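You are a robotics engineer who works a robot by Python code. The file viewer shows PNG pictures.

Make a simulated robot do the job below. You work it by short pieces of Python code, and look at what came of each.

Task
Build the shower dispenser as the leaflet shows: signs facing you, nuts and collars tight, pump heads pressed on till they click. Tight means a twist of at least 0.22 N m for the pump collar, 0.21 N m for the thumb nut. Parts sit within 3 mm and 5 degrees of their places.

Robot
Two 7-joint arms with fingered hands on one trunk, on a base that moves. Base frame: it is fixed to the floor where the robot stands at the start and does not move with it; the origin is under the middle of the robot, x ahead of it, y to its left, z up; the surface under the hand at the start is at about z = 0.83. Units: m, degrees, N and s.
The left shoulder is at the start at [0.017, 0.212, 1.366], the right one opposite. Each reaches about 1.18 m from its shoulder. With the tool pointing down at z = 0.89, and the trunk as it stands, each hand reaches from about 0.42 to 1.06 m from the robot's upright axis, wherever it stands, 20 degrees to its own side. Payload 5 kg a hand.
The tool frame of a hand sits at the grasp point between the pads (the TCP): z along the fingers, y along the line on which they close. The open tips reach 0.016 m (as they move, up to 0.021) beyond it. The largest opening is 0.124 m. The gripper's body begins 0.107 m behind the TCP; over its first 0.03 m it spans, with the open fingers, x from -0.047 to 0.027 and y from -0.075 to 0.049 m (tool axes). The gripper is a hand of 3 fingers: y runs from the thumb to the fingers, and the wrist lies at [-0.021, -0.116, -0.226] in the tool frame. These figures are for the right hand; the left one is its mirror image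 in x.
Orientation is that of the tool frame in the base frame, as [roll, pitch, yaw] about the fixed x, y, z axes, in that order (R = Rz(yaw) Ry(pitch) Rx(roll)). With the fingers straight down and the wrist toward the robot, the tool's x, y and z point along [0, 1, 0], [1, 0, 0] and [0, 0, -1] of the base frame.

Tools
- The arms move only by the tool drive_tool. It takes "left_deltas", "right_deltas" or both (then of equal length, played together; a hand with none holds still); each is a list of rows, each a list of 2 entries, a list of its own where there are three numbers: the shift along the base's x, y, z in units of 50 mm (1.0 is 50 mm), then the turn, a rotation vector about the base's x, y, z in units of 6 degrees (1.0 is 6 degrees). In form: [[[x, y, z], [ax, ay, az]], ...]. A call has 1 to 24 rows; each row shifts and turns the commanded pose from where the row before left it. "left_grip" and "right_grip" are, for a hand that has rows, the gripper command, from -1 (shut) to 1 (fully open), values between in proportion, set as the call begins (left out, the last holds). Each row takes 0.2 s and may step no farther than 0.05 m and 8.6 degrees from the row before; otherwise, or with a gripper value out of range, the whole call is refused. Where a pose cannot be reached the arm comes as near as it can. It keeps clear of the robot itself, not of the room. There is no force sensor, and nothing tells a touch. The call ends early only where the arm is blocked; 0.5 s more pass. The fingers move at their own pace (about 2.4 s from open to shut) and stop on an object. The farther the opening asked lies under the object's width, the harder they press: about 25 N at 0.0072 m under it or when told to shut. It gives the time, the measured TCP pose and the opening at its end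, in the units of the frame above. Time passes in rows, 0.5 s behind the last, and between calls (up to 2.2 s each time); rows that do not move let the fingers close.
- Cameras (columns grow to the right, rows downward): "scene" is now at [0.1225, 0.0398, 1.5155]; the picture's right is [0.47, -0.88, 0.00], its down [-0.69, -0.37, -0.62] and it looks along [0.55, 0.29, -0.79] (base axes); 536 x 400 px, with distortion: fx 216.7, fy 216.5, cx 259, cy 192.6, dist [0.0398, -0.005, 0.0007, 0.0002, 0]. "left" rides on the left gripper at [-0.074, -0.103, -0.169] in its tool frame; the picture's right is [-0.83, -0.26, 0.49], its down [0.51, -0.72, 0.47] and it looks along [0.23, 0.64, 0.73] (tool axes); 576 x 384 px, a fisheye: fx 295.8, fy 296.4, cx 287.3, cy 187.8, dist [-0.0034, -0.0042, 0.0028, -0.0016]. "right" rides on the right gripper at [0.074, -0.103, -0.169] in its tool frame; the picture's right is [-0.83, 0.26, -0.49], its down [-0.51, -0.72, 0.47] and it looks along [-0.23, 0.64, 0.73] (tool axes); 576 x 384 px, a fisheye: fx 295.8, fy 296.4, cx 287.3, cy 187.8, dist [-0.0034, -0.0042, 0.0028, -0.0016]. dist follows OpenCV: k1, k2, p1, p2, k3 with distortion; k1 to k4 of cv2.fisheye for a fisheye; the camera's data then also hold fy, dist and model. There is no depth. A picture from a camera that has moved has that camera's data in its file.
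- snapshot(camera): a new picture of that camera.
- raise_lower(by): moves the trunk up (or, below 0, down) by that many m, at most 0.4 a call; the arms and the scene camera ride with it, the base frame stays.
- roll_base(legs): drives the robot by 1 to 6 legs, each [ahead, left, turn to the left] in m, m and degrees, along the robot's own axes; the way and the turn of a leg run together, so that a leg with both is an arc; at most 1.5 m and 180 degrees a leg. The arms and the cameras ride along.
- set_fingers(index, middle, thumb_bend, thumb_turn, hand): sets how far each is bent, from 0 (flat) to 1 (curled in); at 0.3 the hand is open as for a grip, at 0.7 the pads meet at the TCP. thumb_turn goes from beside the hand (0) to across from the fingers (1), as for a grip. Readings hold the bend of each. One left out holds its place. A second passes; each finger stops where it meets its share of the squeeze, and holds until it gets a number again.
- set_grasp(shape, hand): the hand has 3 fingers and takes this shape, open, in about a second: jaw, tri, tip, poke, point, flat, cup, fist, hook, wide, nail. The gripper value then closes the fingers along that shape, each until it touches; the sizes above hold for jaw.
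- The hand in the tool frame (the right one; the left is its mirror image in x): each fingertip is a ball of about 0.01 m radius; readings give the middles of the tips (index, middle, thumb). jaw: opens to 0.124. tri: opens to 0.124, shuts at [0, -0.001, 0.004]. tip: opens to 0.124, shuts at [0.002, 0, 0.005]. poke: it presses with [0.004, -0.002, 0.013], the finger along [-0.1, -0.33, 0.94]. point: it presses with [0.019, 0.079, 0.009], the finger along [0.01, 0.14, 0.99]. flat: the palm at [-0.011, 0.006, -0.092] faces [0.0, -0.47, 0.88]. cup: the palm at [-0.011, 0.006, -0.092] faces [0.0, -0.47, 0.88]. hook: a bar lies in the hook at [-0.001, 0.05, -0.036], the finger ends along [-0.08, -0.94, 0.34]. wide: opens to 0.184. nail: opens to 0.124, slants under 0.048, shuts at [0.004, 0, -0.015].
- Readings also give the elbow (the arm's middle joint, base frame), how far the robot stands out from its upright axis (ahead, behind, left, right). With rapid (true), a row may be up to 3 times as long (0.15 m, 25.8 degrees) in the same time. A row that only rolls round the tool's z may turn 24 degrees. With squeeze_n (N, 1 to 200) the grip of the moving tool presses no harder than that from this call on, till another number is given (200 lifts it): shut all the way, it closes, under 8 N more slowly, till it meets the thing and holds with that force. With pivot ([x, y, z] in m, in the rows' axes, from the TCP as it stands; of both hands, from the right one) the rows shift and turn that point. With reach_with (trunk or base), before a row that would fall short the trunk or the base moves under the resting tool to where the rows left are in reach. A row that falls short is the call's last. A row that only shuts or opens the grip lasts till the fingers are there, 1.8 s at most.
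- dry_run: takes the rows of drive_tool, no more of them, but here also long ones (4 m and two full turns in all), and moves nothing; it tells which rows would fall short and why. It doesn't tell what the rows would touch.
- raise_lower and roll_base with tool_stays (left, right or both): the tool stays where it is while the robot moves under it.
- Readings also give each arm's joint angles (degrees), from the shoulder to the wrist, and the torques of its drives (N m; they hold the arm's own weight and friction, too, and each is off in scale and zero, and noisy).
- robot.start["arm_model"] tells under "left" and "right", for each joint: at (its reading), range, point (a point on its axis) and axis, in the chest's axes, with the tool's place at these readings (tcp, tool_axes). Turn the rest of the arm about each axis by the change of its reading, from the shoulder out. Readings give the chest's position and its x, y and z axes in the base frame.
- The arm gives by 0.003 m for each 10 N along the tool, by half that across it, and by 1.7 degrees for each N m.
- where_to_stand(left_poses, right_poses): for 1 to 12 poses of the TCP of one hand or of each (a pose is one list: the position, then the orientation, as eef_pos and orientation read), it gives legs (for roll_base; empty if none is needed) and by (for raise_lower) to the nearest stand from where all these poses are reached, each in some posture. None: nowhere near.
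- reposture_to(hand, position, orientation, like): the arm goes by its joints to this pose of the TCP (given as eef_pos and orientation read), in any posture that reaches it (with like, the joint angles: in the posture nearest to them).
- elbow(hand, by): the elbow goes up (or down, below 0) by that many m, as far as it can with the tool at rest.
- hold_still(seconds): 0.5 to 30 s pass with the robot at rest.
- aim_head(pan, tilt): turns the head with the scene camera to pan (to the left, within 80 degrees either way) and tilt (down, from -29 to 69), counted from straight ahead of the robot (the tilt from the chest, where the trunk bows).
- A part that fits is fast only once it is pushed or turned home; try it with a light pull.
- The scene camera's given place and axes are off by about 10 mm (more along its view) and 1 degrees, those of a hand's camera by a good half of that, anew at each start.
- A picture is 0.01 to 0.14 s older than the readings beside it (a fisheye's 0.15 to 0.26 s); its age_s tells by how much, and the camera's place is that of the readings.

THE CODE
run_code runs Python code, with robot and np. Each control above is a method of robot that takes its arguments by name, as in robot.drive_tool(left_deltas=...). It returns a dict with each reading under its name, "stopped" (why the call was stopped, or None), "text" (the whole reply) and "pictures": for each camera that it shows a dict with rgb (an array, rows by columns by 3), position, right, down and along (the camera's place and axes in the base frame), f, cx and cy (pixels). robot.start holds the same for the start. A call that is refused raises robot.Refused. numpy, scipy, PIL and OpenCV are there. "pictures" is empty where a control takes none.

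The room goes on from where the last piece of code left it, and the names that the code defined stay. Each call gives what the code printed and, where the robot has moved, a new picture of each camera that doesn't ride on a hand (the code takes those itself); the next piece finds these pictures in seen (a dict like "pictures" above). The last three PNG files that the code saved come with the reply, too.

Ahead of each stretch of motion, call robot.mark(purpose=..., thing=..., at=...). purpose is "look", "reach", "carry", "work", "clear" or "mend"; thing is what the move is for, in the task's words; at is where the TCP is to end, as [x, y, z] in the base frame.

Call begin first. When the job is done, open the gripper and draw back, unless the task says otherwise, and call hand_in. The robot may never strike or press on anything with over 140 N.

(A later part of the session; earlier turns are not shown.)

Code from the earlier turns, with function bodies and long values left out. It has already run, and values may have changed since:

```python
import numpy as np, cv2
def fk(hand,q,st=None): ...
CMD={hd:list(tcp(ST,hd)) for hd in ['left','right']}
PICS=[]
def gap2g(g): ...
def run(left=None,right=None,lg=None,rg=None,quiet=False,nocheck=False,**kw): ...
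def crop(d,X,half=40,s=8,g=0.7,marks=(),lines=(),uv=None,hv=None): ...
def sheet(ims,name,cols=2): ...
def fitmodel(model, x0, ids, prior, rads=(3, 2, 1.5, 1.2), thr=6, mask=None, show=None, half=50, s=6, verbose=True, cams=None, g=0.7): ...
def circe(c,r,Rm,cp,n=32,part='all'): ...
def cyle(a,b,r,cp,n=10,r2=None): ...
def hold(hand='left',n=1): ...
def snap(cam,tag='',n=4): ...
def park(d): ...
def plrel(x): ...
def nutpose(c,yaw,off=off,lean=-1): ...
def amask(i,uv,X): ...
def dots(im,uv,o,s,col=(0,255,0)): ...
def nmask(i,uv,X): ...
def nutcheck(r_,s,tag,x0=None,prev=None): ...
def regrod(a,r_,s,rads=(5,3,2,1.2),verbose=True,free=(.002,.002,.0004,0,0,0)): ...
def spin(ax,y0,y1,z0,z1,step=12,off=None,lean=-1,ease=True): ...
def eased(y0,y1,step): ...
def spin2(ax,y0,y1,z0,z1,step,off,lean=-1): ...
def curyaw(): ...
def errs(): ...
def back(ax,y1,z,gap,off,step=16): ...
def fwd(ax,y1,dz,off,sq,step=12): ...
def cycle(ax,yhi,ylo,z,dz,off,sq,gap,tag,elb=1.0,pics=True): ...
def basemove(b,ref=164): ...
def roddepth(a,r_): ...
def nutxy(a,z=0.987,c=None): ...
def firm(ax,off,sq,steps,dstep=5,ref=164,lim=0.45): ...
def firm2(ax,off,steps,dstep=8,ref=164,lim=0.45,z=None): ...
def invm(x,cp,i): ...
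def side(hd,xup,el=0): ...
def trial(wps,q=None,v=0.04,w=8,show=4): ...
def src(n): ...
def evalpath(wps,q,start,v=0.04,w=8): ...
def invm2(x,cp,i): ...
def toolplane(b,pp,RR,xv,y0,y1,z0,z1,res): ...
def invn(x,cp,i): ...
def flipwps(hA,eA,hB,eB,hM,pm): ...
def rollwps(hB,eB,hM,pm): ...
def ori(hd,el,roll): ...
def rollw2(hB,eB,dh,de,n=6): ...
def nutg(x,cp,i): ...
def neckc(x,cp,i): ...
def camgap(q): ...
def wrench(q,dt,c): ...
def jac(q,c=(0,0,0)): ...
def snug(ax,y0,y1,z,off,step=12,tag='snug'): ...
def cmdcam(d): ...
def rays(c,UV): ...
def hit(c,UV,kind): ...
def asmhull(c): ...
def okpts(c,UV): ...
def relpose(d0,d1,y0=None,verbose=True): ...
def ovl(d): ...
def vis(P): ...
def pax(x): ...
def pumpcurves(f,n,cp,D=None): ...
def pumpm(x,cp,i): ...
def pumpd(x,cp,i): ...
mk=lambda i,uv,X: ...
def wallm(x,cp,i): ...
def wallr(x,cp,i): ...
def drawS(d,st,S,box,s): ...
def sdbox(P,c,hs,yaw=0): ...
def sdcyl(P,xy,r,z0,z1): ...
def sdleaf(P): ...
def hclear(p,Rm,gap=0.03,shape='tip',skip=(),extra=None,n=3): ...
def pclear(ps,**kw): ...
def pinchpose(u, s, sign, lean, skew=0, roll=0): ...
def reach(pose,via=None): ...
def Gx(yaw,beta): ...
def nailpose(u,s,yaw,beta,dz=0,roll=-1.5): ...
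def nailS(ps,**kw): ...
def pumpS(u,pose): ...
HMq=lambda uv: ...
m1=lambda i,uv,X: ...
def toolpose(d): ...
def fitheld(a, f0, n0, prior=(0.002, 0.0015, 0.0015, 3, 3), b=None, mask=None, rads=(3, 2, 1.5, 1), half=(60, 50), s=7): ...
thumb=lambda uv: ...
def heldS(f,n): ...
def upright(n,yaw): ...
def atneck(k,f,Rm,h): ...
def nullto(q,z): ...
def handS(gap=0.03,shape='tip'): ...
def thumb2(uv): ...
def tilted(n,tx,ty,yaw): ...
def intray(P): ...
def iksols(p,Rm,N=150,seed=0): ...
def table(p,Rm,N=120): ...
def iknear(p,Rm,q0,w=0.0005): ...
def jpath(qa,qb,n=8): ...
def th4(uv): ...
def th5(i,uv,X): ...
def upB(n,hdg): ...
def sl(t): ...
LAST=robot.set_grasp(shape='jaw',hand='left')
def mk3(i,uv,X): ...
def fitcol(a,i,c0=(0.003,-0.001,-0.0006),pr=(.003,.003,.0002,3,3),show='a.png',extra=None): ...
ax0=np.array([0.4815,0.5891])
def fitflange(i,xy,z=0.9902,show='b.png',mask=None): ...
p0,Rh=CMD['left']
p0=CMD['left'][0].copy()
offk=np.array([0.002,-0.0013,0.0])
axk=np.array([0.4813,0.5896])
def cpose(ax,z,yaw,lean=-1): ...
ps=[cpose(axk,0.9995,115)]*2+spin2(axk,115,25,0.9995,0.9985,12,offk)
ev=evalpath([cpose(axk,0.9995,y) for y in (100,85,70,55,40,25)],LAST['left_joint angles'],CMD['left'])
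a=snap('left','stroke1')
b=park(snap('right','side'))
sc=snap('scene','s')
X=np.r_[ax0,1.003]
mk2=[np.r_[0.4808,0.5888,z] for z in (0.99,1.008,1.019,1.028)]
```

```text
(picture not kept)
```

```python
def cback(ax,y1,z,gap=0.0365,step=16):
    y0=curyaw(); z0=CMD['left'][0][2]
    ps=hold('left',2)+spin2(ax,y0,y1,z0,z,step,offk)
    return run(left=ps+[ps[-1]],lg=gap2g(gap))
r=cback(axk,128,1.0)
print(LAST['left_fingertips'],LAST['left_joint angles'])
a=snap('left','back1'); b=park(snap('right','side')); sc=snap('scene','s')
X=np.r_[ax0,1.003]; mk2=[np.r_[0.4808,0.5888,z] for z in (0.99,1.008,1.019,1.028)]
sheet([crop(a,X,36,13,marks=mk2,g=0.55),crop(b,X,24,20,marks=mk2),crop(sc,X,24,20,marks=mk2)],'b.png',cols=2)
```

```text
left t 656.5 pos [0.4834 0.5897 0.9995] err mm [-0.2  0.9 -0.5] ori [179.0, 0.1, 128.0] err [-0.08 -0.06  0.  ] gap 0.0366 elbow [-0.0081, 0.519, 0.9991]
[[-0.009, 0.0273, 0.0049], [0.0158, 0.0283, 0.0048], [0.0003, -0.03, 0.0049]] [1.6, 38.1, 27.8, 123.1, 23.8, -92.2, 32.5]
pic 423 left back1
pic 424 right side
pic 425 scene s
at 657 s; pictures: scene, b.png
```

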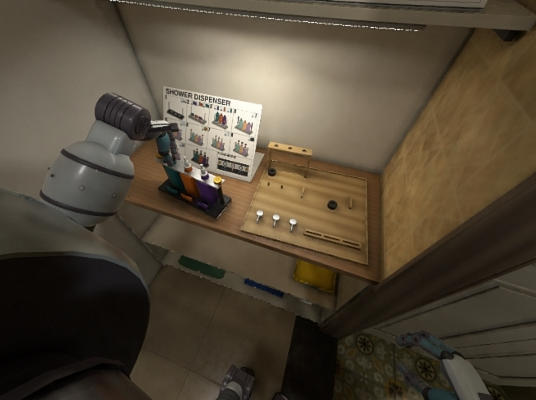

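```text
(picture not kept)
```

```python
def cfwd(ax,y1,dz,gap=0.0225,sq=10,step=12,nh=3):
    y0=curyaw(); z0=CMD['left'][0][2]
    ps=hold('left',nh)+spin2(ax,y0,y1,z0,z0+dz,step,offk)
    r=run(left=ps,lg=gap2g(gap),squeeze_n=sq,quiet=True)
    e=errs(); print(' fwd end err',e[0].tolist(),e[1].tolist(),'gap',LAST['left_finger_gap'],'tips',(np.array(LAST['left_fingertips'])*1000).round(1).tolist(),'tq',LAST['left_joint torques'][4:],'elb',LAST['left_elbow'][2])
    return r
def colh(i,xy,z0,show=None):
    # stem top fixes the axis, then the collar's height
    def m(x,cp,i_):
        c=np.r_[x[:2],x[2]]
        return [circe(np.r_[x[:2],1.029],0.0034,np.eye(3),cp,n=20),circe(c,0.0166,np.eye(3),cp,n=40,part='near'),circe(c-[0,0,0.0155],0.0166,np.eye(3),cp,n=40,part='near')]+cyle(np.r_[x[:2],1.028],np.r_[x[:2],1.014],0.0034,cp,n=5)
    def mk_(i_,uv,X): return (uv[:,1]<262)&(uv[:,0]>243+(uv[:,1]-222)*0.36)
    return fitmodel(m,np.r_[xy,z0],[i],prior=np.array([.002,.002,.003]),mask=mk_,rads=(2.5,1.5,1),thr=2.5,show=show,half=34,s=10,verbose=False)
def lastid(): return max(PICS) if hasattr(PICS,'keys') else len(PICS)-1
print(colh(418,axk,1.0045),colh(423,axk,1.0045,show='a.png'))
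zc=1.004; zt=1.0
for k in range(3):
    cfwd(axk,25,-0.0016)
    zt-=0.0007
    cback(axk,128,zt)
    a=snap('left','back'); x=colh(lastid(),axk,zc,show='b.png'); zc=x[2]; print(x)
```

```text
[0.4819 0.5902 1.0046] [0.4811 0.5895 1.0038]
 fwd end err [0.1, 1.0, 1.2] [-0.22, 0.01, -0.1] gap 0.0264 tips [[-8.5, 20.5, 4.4], [16.6, 20.6, 3.9], [-0.4, -25.1, 3.0]] tq [1.74, 0.81, 0.18] elb 1.115
left t 663.6 pos [0.4829 0.5882 1.0003] err mm [-0.7 -0.6  1. ] ori [178.9, 0.1, 128.0] err [-0.02 -0.14  0.  ] gap 0.0366 elbow [-0.0161, 0.5325, 1.0083]
pic 426 left back
[0.4815 0.5901 1.0023]
 fwd end err [-0.2, 2.2, 0.2] [0.18, 0.08, 0.3] gap 0.0263 tips [[-8.7, 20.8, 4.4], [15.9, 21.8, 3.8], [-1.7, -24.5, 4.7]] tq [1.4, 1.08, 0.11] elb 1.1302
left t 670.5 pos [0.4831 0.588  0.9975] err mm [-0.5 -0.8 -1.1] ori [179.0, 0.2, 128.2] err [-0.16 -0.12  0.2 ] gap 0.038 elbow [-0.0213, 0.5417, 1.0248]
pic 427 left back
[0.4791 0.5887 1.0025]
 fwd end err [-1.3, 1.0, 0.3] [-0.22, 0.01, 0.0] gap 0.0255 tips [[-7.5, 20.9, 5.1], [15.5, 21.5, 4.4], [-0.8, -23.9, 3.6]] tq [1.27, 0.98, 0.27] elb 1.1393
left t 677.5 pos [0.4845 0.5889 0.9967] err mm [ 0.9  0.1 -1.2] ori [178.9, 0.1, 127.8] err [-0.02 -0.14 -0.2 ] gap 0.0351 elbow [-0.029, 0.5553, 1.0374]
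pic 428 left back
[0.4802 0.5897 1.001 ]
at 678 s; pictures: scene, a.png, b.png
```

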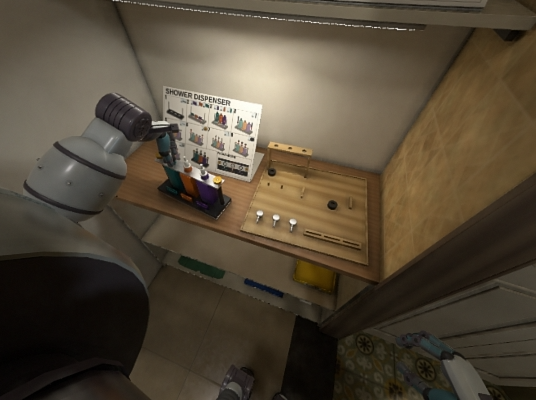

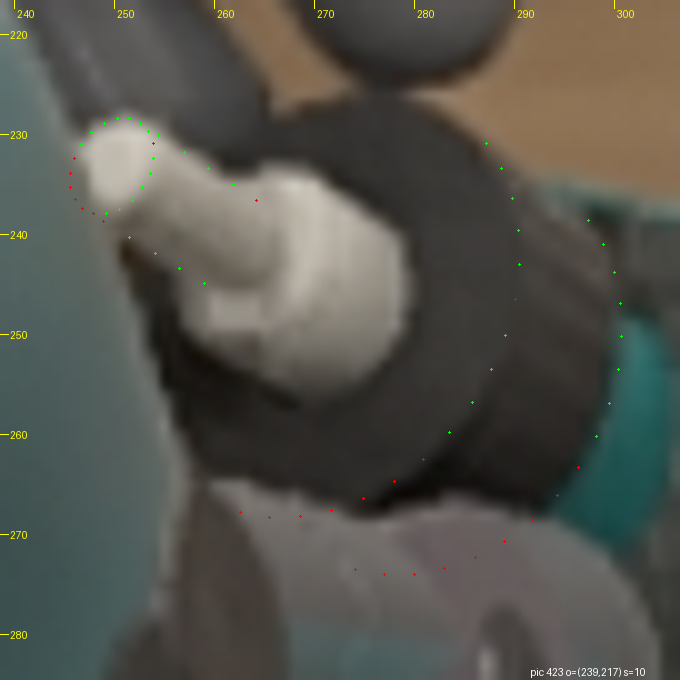

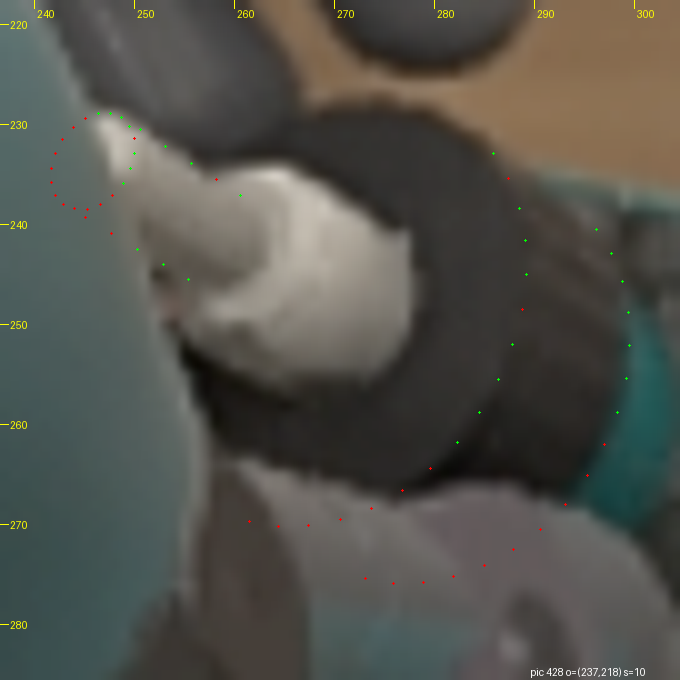

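```python
def shm(x,cp,i_): return [circe(np.r_[0.4811,0.5895,x[0]],x[1],np.eye(3),cp,n=30)]+cyle(np.r_[0.4811,0.5895,1.011],np.r_[0.4811,0.5895,1.005],x[1],cp,n=4)
print(fitmodel(shm,np.array([1.0125,0.0068]),[423],prior=np.array([.003,.001]),mask=lambda i,uv,X:(uv[:,0]>255),rads=(2,1.5,1),thr=2.5,show='a.png',half=22,s=16))
for k in range(4):
    cfwd(axk,25,-0.0012)
    zt-=0.00085
    cback(axk,128,zt)
    a=snap('left','back'); zc-=0.0008; x=colh(lastid(),axk,zc,show='b.png'); print(x)
```

```text
fit [1.0127 0.0066] 
 sd [0.0002 0.0001] n [36] med px 0.31
[1.0127 0.0066]
 fwd end err [0.1, -0.8, -0.5] [-0.01, -0.22, 0.4] gap 0.027 tips [[-8.2, 20.7, 4.0], [14.6, 20.9, 3.6], [0.0, -24.8, 3.2]] tq [1.93, 0.74, 0.23] elb 1.1488
left t 684.4 pos [0.4828 0.5888 0.9971] err mm [-0.8 -0.   0. ] ori [179.1, 0.2, 128.0] err [-0.22 -0.04 -0.  ] gap 0.0369 elbow [-0.0305, 0.5664, 1.0497]
pic 429 left back
[0.4823 0.5899 0.9998]
 fwd end err [-0.9, 1.3, 0.0] [0.09, 0.04, 0.0] gap 0.0262 tips [[-8.9, 20.6, 5.3], [16.4, 21.0, 4.2], [-2.3, -24.9, 3.8]] tq [1.62, 1.12, 0.11] elb 1.167
left t 691.6 pos [0.482  0.5889 0.9958] err mm [-1.6  0.1 -0.4] ori [178.9, 0.0, 128.1] err [ 0.06 -0.08  0.1 ] gap 0.0356 elbow [-0.0362, 0.5804, 1.0645]
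pic 430 left back
[0.4795 0.5885 1.0004]
 fwd end err [0.7, 0.3, -1.9] [0.08, -0.4, 0.3] gap 0.0272 tips [[-8.7, 22.3, 3.7], [15.2, 19.3, 3.9], [-0.1, -23.6, 4.0]] tq [2.11, -0.1, 0.19] elb 1.1777
left t 698.7 pos [0.4833 0.5889 0.9931] err mm [-0.3  0.1 -2.3] ori [179.1, 0.1, 128.4] err [-0.14  0.02  0.4 ] gap 0.0364 elbow [-0.0409, 0.5971, 1.084]
pic 431 left back
[0.4813 0.5885 0.9994]
 fwd end err [-0.9, 1.0, -0.8] [0.09, 0.04, 0.0] gap 0.0275 tips [[-8.0, 21.3, 3.5], [16.3, 20.9, 4.4], [-3.0, -24.7, 2.6]] tq [1.64, 1.57, 0.08] elb 1.1959
left t 705.6 pos [0.4858 0.5892 0.993 ] err mm [ 2.2  0.4 -1.5] ori [178.8, 0.2, 128.1] err [-0.03 -0.28  0.1 ] gap 0.0376 elbow [-0.0452, 0.605, 1.1028]
pic 432 left back
[0.4815 0.59   0.997 ]
at 706 s; pictures: scene, a.png, b.png
```

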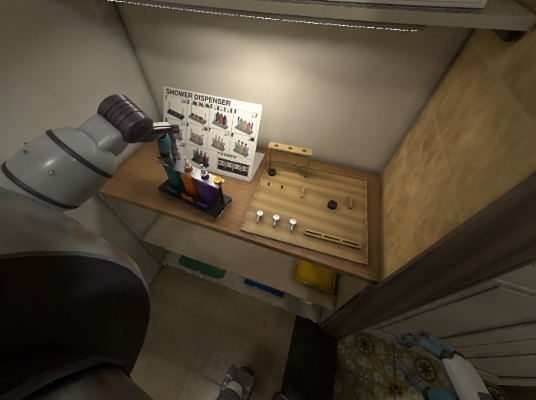

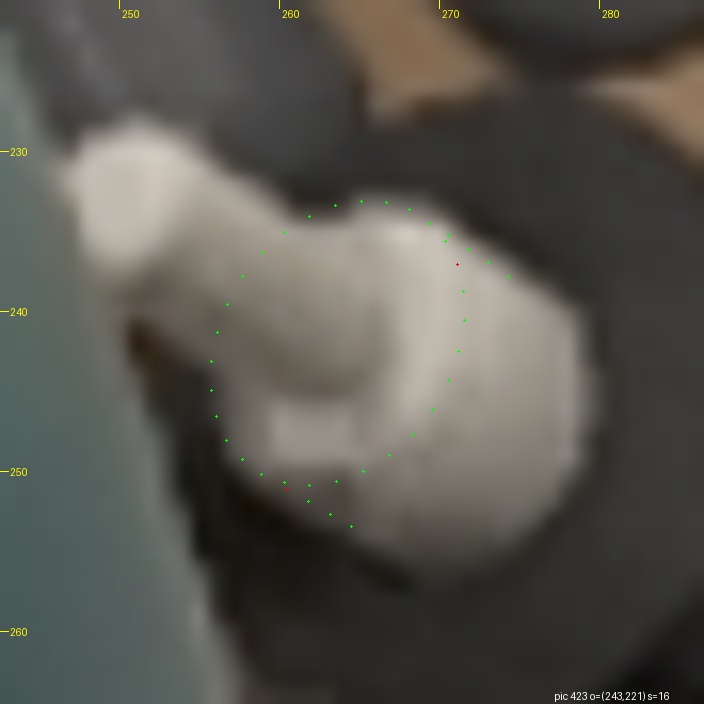

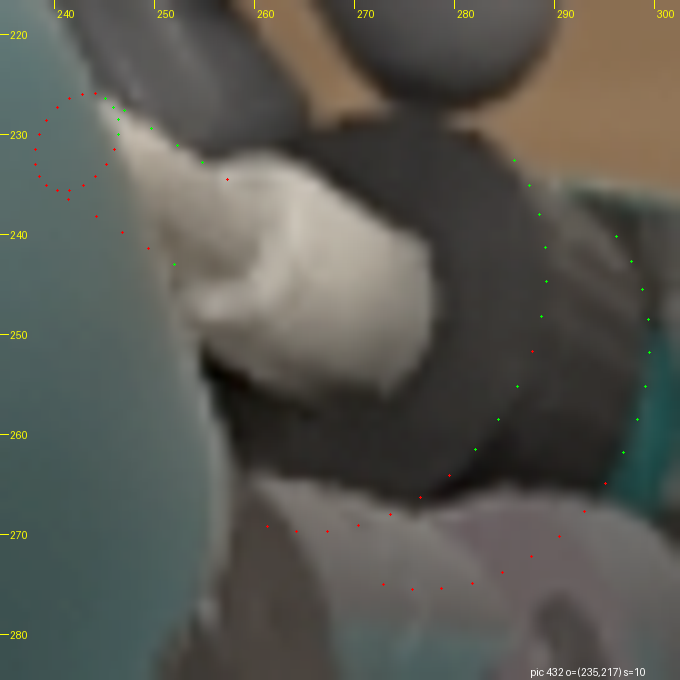

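```python
def colh(i,xy,z0,show=None):
    def m(x,cp,i_):
        c=np.r_[x[:2],x[2]]
        return [circe(np.r_[x[:2],1.0127],0.0066,np.eye(3),cp,n=30),circe(c,0.0166,np.eye(3),cp,n=40,part='near'),circe(c-[0,0,0.0155],0.0166,np.eye(3),cp,n=40,part='near'),circe(np.r_[x[:2],1.0127],0.0034,np.eye(3),cp,n=20,part='near')]+cyle(np.r_[x[:2],1.011],np.r_[x[:2],x[2]+0.002],0.0066,cp,n=6)
    def mk_(i_,uv,X): return (uv[:,1]<262)&(uv[:,0]>244.5+(uv[:,1]-222)*0.33)
    return fitmodel(m,np.r_[xy,z0],[i],prior=np.array([.002,.002,.003]),mask=mk_,rads=(2.5,1.5,1),thr=2.5,show=show,half=34,s=10,verbose=False)
for i,z in ((423,1.004),(426,1.003),(427,1.002),(428,1.001),(429,1.0),(430,0.999),(431,0.9985),(432,0.998)): print(i,colh(i,axk,z))
ev=evalpath([cpose(axk,0.994,y) for y in (110,95,80,65,50,35,25)],LAST['left_joint angles'],CMD['left']); print(ev[0],ev[1][-1].round(),camgap(ev[1][-1]))
cfwd(axk,25,-0.0008)
zt-=0.0007
cback(axk,128,zt)
a=snap('left','back'); x=colh(lastid(),axk,0.997,show='b.png'); print(x)
```

```text
423 [0.4811 0.5895 1.0039]
426 [0.4813 0.5897 1.0029]
427 [0.4791 0.5892 1.0017]
428 [0.4803 0.5899 1.0007]
429 [0.4824 0.5899 0.9998]
430 [0.4798 0.5892 0.9993]
431 [0.4815 0.589  0.9985]
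432 [0.4812 0.5894 0.9978]
{'marg': np.float64(21.0), 'q6': np.float64(62.0), 'elb': (np.float64(1.11), np.float64(1.22)), 'err': np.float64(0.0), 'cl': array([0.14, 0.13, 0.08, 0.26]), 'trav': np.float64(315.0), 'n': 15} [ -6.  71.  17.  95. 107. -76. -69.] (0.072, -0.085)
 fwd end err [-0.3, 1.2, -2.3] [0.12, -0.5, 0.2] gap 0.0269 tips [[-8.4, 21.2, 3.5], [15.5, 22.5, 4.0], [-1.6, -23.8, 3.2]] tq [1.32, 0.63, 0.06] elb 1.2133
left t 712.6 pos [0.4835 0.5891 0.9926] err mm [-0.1  0.3 -1.2] ori [178.9, 0.1, 128.1] err [-0.02 -0.14  0.1 ] gap 0.036 elbow [-0.0503, 0.6204, 1.1258]
pic 433 left back
[0.4804 0.5892 0.9971]
at 713 s; pictures: scene, b.png
```

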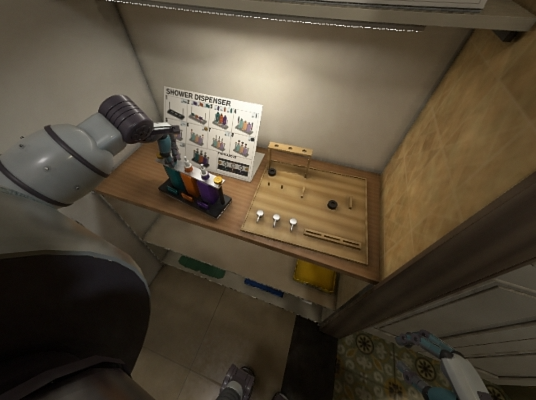

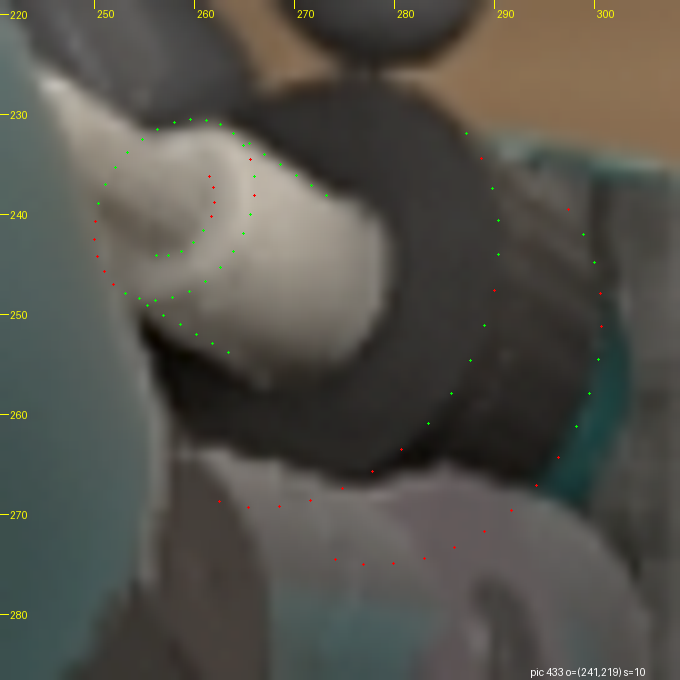

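```python
LAST=robot.elbow(hand='left',by=1.0-LAST['left_elbow'][2]); print(LAST['left_elbow'],errs())
zc=0.9971
for k in range(2):
    cfwd(axk,25,-0.0008)
    drag=LAST['left_fingertips'][2][0]
    zt-=0.0006
    cback(axk,128,zt)
    a=snap('left','back'); x=colh(lastid(),axk,zc-0.0007,show='b.png'); print(x,'dz',x[2]-zc); zc=x[2]
    if drag<-0.0035: break
```

```text
[-0.019, 0.5337, 1.0131] (array([-0.2,  0.4, -1.3]), array([ 0.06, -0.08,  0.  ]))
 fwd end err [0.3, 0.3, -1.0] [0.18, -0.14, 0.3] gap 0.0267 tips [[-9.5, 21.5, 4.7], [14.2, 22.2, 3.9], [-1.3, -24.1, 3.5]] tq [1.43, 1.28, 0.16] elb 1.1318
left t 721.1 pos [0.4831 0.5897 0.992 ] err mm [-0.5  0.9 -1.2] ori [179.0, 0.1, 128.3] err [-0.08 -0.06  0.3 ] gap 0.0361 elbow [-0.0283, 0.5477, 1.0248]
pic 434 left back
[0.4808 0.59   0.9958] dz -0.001349512652783491
 fwd end err [-1.8, 1.2, -1.0] [0.13, -0.27, 0.1] gap 0.0285 tips [[-8.8, 21.0, 4.4], [15.4, 22.3, 4.2], [-0.3, -23.7, 2.6]] tq [1.66, 1.23, 0.04] elb 1.144
left t 728.2 pos [0.4824 0.5888 0.9907] err mm [-1.2 -0.  -1.9] ori [178.9, 0.2, 128.4] err [-0.1 -0.2  0.4] gap 0.0357 elbow [-0.03, 0.5558, 1.0333]
pic 435 left back
[0.4807 0.59   0.9953] dz -0.0004102187959447168
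at 728 s; pictures: scene, b.png
```

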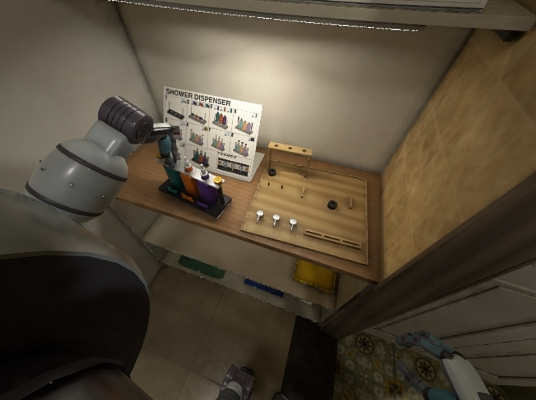

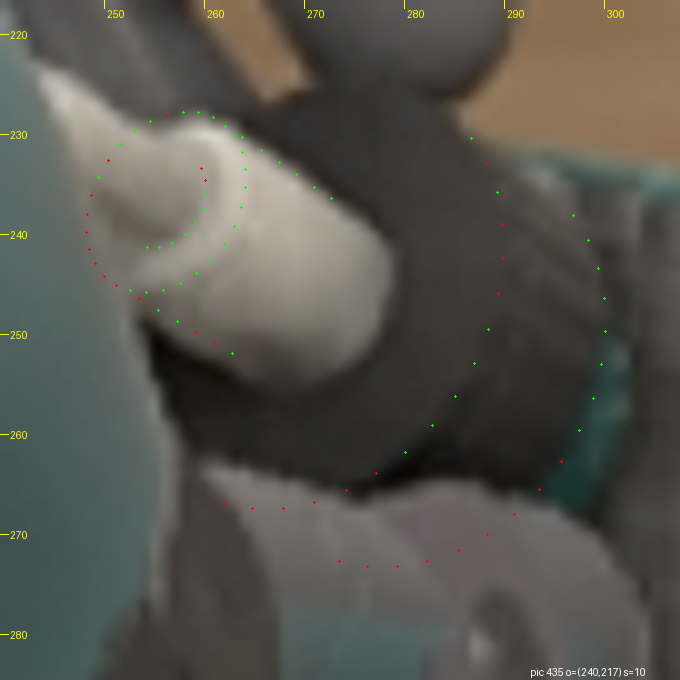

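```python
for k in range(3):
    cfwd(axk,25,-0.0005)
    drag=LAST['left_fingertips'][2][0]
    zt-=0.0003
    cback(axk,128,zt)
    a=snap('left','back'); x=colh(lastid(),axk,zc-0.0006,show='b.png'); dz=x[2]-zc; print(x,'dz',dz); zc=x[2]
    if drag<-0.0032 or dz>-0.0003: break
```

```text
fwd end err [-3.2, 0.0, -1.7] [0.01, 0.22, 0.3] gap 0.025 tips [[-8.6, 18.6, 4.6], [16.3, 22.7, 4.7], [-6.9, -18.5, 2.7]] tq [-0.05, 2.07, -0.44] elb 1.1565
left t 735.3 pos [0.4834 0.5893 0.99  ] err mm [-0.2  0.5 -2.3] ori [178.8, 0.1, 128.1] err [ 0.04 -0.22  0.1 ] gap 0.0348 elbow [-0.0388, 0.5712, 1.0556]
pic 436 left back
[0.4814 0.5897 0.9946] dz -0.0007514495470375415
at 735 s; pictures: scene, b.png
```

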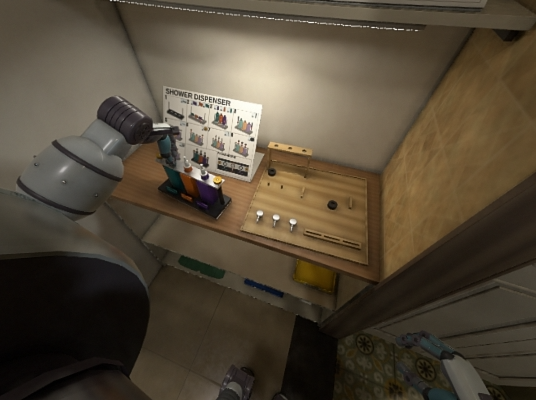

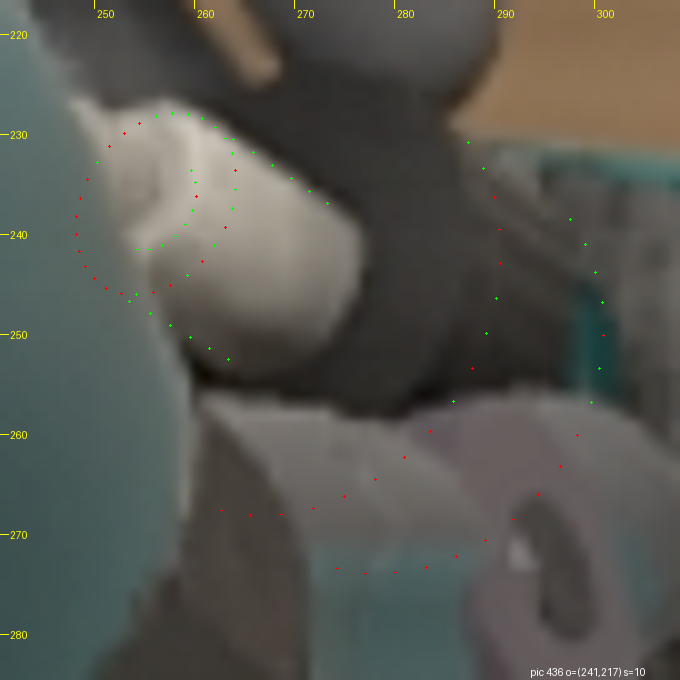

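```python
print(LAST['left_fingertips'],LAST['left_bend'],LAST['left_finger_gap'],LAST['left_joint torques'])
a2=snap('left','again'); b=park(snap('right','side')); sc=snap('scene','s')
X=np.r_[ax0,0.99]
sheet([crop(PICS[435],X,50,9,g=0.55),crop(PICS[436],X,50,9,g=0.55),crop(b,X,22,20),crop(sc,X,22,20)],'b.png',cols=2)
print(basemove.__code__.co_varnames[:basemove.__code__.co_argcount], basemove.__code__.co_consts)
```

```text
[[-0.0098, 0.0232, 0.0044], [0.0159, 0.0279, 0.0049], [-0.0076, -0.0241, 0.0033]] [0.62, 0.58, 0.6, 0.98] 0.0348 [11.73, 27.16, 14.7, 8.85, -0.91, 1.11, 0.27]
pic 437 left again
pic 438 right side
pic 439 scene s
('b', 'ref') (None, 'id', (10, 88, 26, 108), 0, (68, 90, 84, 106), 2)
at 735 s; pictures: b.png
```

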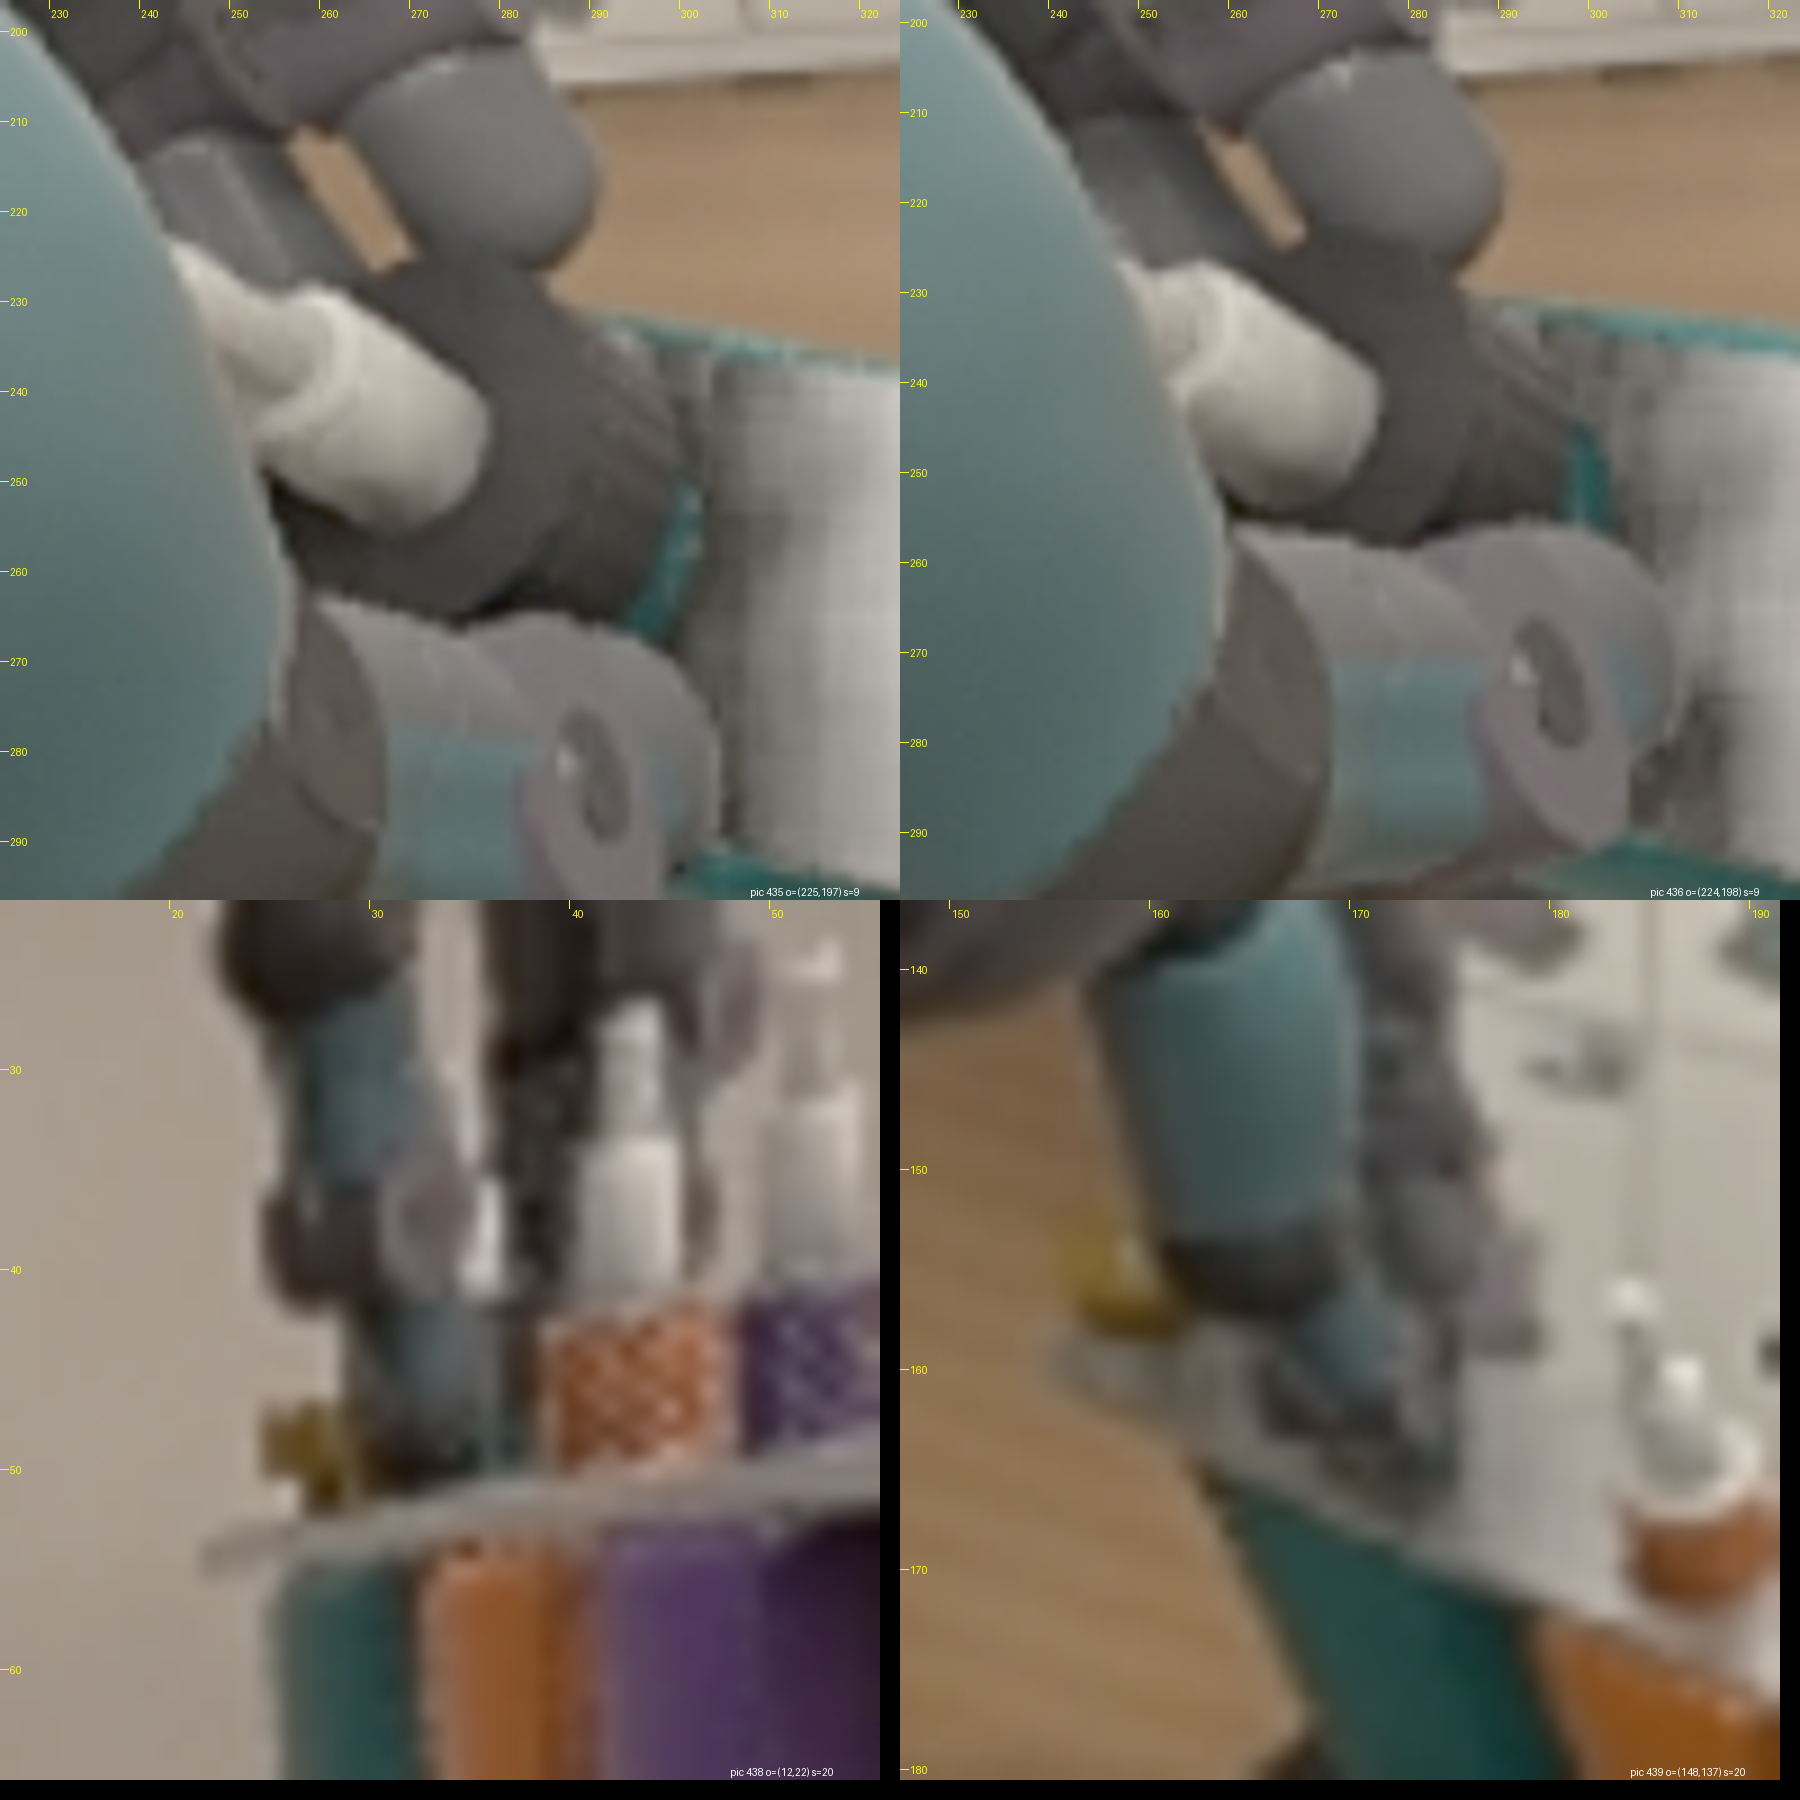

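```python
p_,R_=cpose(axk,0.991,25)
qe=iknear(p_,R_,np.array([1,63,21,95,98,-86,-67.]))
o=fk('left',qe); P_,A_=o[2],o[3]
cen=np.r_[axk,0.987]
print('axes in tool',(R_.T@A_[4:].T).T.round(3)); print('pts in tool',((P_[4:]-p_)@R_).round(4))
# tau_i = a_i.(M + (c-P_i) x F)
Jt=np.array([np.r_[np.cross(A_[i],cen-P_[i]),A_[i]] for i in range(7)])
print(Jt.round(3))
d=np.array([-0.05-1.5,2.07-1.15,-0.44-0.12])
sol=np.linalg.solve(Jt[4:][:,[0,1,5]],d); print('Fx,Fy,Mz',sol)
print(np.linalg.inv(Jt[4:][:,[0,1,5]]).round(3))
```

```text
axes in tool [[-0.921 -0.349  0.175]
 [-0.385  0.737 -0.555]
 [-0.    -0.602 -0.799]]
pts in tool [[-0.2551 -0.2206 -0.173 ]
 [ 0.0213 -0.1158 -0.2255]
 [ 0.0214 -0.0827 -0.1816]]
[[ 0.38   0.     0.465  0.    -1.     0.   ]
 [ 0.061  0.299  0.373  0.987  0.    -0.162]
 [ 0.161  0.243  0.439  0.076 -0.884  0.462]
 [ 0.028 -0.376  0.196  0.196 -0.441 -0.876]
 [-0.004 -0.229  0.116 -0.981 -0.075 -0.181]
 [ 0.253  0.009  0.032 -0.042 -0.822  0.568]
 [-0.036 -0.034  0.012 -0.26   0.558  0.788]]
Fx,Fy,Mz [ 3.9313  6.8933 -0.2378]
[[ 0.507  3.613 -2.489]
 [-4.251 -0.183 -0.845]
 [-0.158  0.157  1.12 ]]
at 735 s; pictures: none, as the robot has not moved
```

```python
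bref=b
zt=0.9935
r=run(left=[cpose(axk,zt,128)]*2,lg=gap2g(0.044))
print(LAST['left_fingertips'],LAST['left_bend'])
a=snap('left','opened')
sheet([crop(a,X,50,9,g=0.55)],'b.png',cols=1)
print(colh(lastid(),axk,0.9946))
```

```text
left t 736.2 pos [0.4835 0.5898 0.9919] err mm [-0.1  1.  -1.6] ori [178.7, 0.1, 127.9] err [ 0.11 -0.3  -0.1 ] gap 0.0428 elbow [-0.036, 0.5759, 1.056]
[[-0.0076, 0.0315, 0.0055], [0.0155, 0.0313, 0.0049], [0.0007, -0.0329, 0.004]] [0.56, 0.56, 0.56, 1.0]
pic 440 left opened
[0.4799 0.5892 0.9957]
at 736 s; pictures: scene, b.png
```

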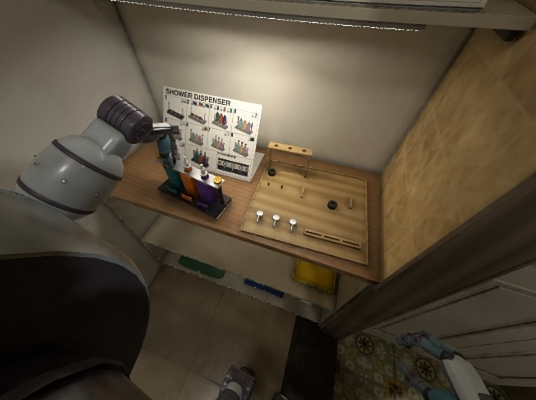

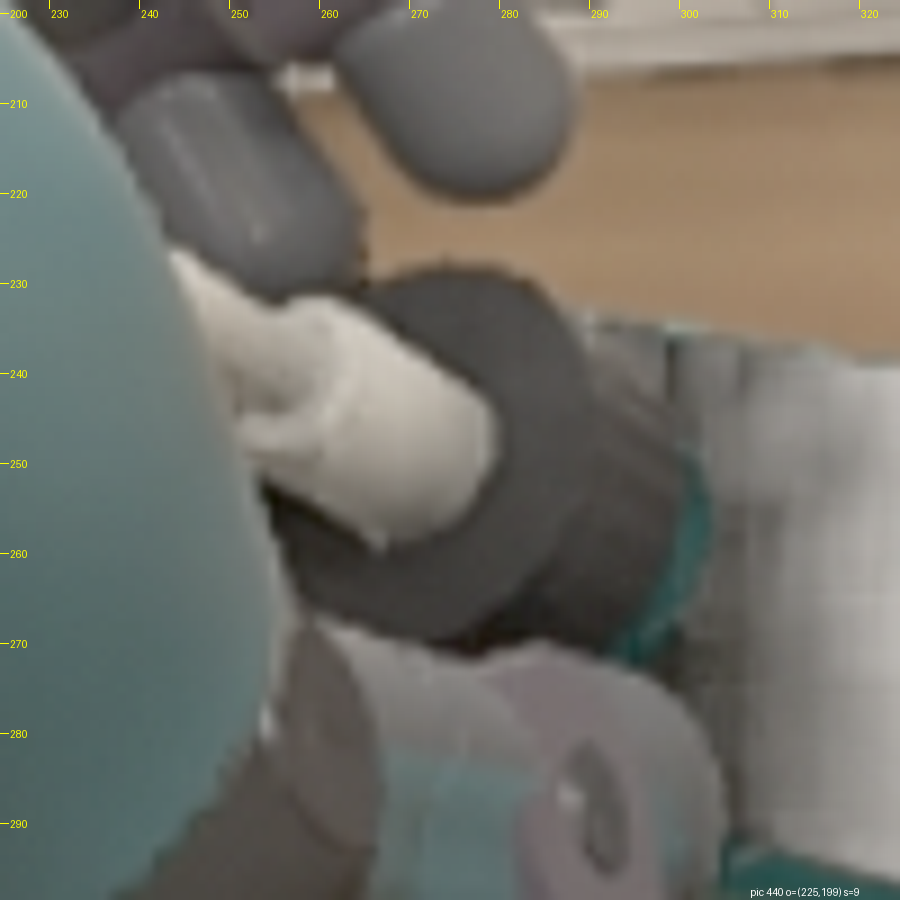

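```python
def wrench(q,dt,cen):
    o=fk('left',q); P_,A_=o[2],o[3]
    Jt=np.array([np.r_[np.cross(A_[i],cen-P_[i]),A_[i]] for i in range(7)])
    return np.linalg.solve(Jt[4:][:,[0,1,5]],np.array(dt)[4:])
LOG=[]
def rec(tag):
    e=errs(); LOG.append(dict(tag=tag,q=np.array(LAST['left_joint angles']),t=np.array(LAST['left_joint torques']),e=e,tips=np.array(LAST['left_fingertips']),yaw=curyaw()))
    b=park(snap('right','side',n=2))
    print(tag,'yaw %.0f'%curyaw(),'err',e[0].tolist(),e[1].tolist(),'gap',LAST['left_finger_gap'],'tips',(np.array(LAST['left_fingertips'])*1000).round(1).tolist(),'tq',LAST['left_joint torques'][4:],'base',basemove(b,bref['id']))
    return b
r=run(left=[cpose(axk,zt,128)]*5,lg=-1,squeeze_n=25,quiet=True); rec('grip')
for y1 in (108,88):
    r=run(left=spin2(axk,curyaw(),y1,zt,zt,7,offk),quiet=True); b=rec('firm')
    if LAST['left_fingertips'][2][0]<-0.006: break
a=snap('left','firm')
sheet([crop(a,X,50,9,g=0.55),crop(b,X,22,20)],'b.png',cols=2)
```

```text
pic 441 right side
grip yaw 128 err [-0.1, 0.9, -1.8] [0.04, -0.22, 0.0] gap 0.0237 tips [[-9.1, 19.8, 4.9], [15.8, 18.7, 4.2], [0.3, -25.0, 2.7]] tq [-0.77, 0.87, 0.25] base [ 0. -0.]
pic 442 right side
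firm yaw 108 err [-0.8, 1.8, -2.7] [0.06, -0.19, 0.8] gap 0.0225 tips [[-8.2, 20.3, 5.2], [15.6, 16.5, 4.8], [-6.4, -24.7, 2.5]] tq [-0.27, 1.18, 0.07] base [-0.    0.05]
pic 443 left firm
at 739 s; pictures: scene, b.png
```

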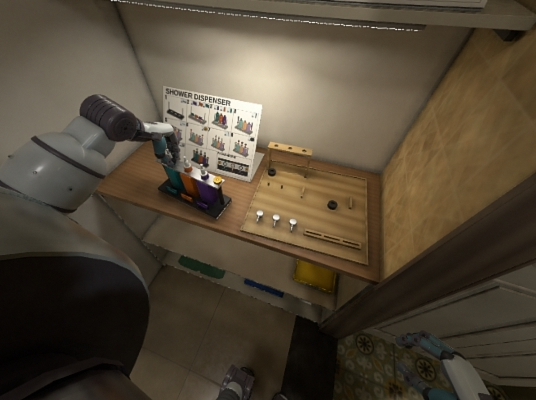

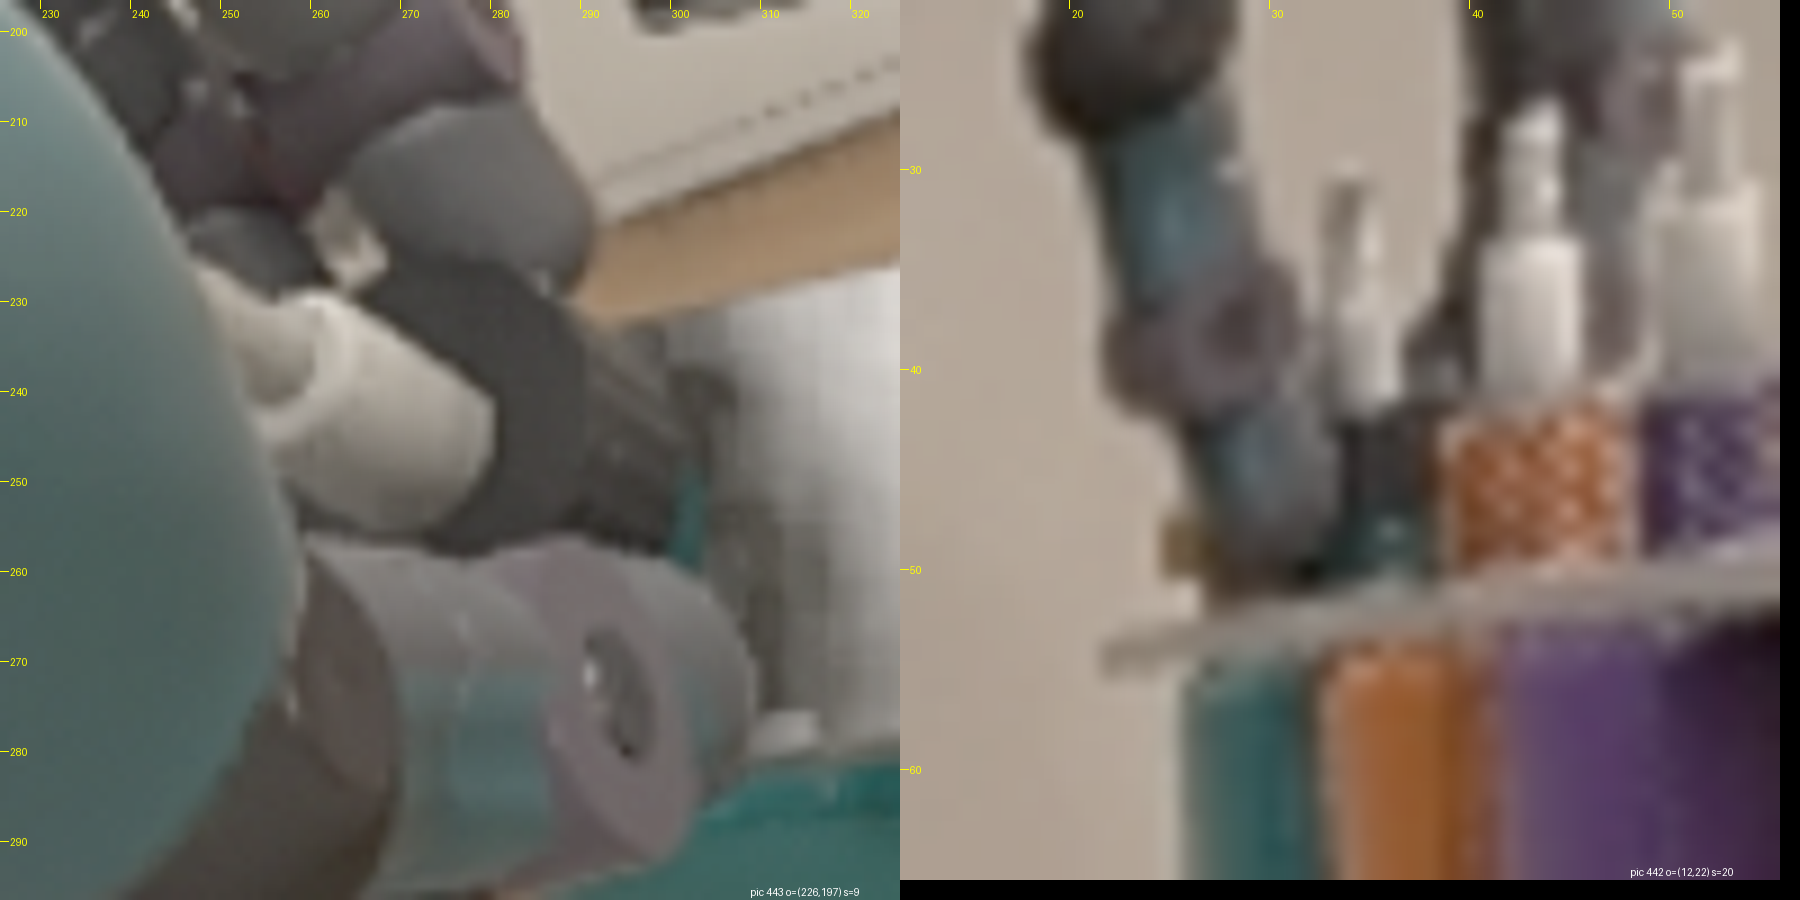

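```python
for y1 in (90,72):
    r=run(left=spin2(axk,curyaw(),y1,zt,zt,7,offk),quiet=True); b=rec('firm')
    bm=basemove(b,bref['id'])
    if np.abs(bm).max()>0.45 or LAST['left_fingertips'][2][0]<-0.012: break
a=snap('left','firm')
sheet([crop(a,X,50,9,g=0.55),crop(b,X,22,20)],'b.png',cols=2)
```

```text
pic 444 right side
firm yaw 90 err [-1.3, 0.5, -1.1] [0.2, 0.1, 0.7] gap 0.0225 tips [[-7.8, 19.6, 5.2], [16.8, 17.9, 6.2], [-5.4, -24.2, 2.7]] tq [0.16, 1.04, -0.19] base [0. 0.]
pic 445 right side
firm yaw 72 err [0.6, 1.8, -3.2] [-0.13, -0.07, 0.8] gap 0.0215 tips [[-7.8, 20.6, 5.5], [16.2, 16.7, 4.4], [7.6, -24.2, 3.1]] tq [1.67, 0.48, 0.07] base [-0.  0.]
pic 446 left firm
at 742 s; pictures: scene, b.png
```

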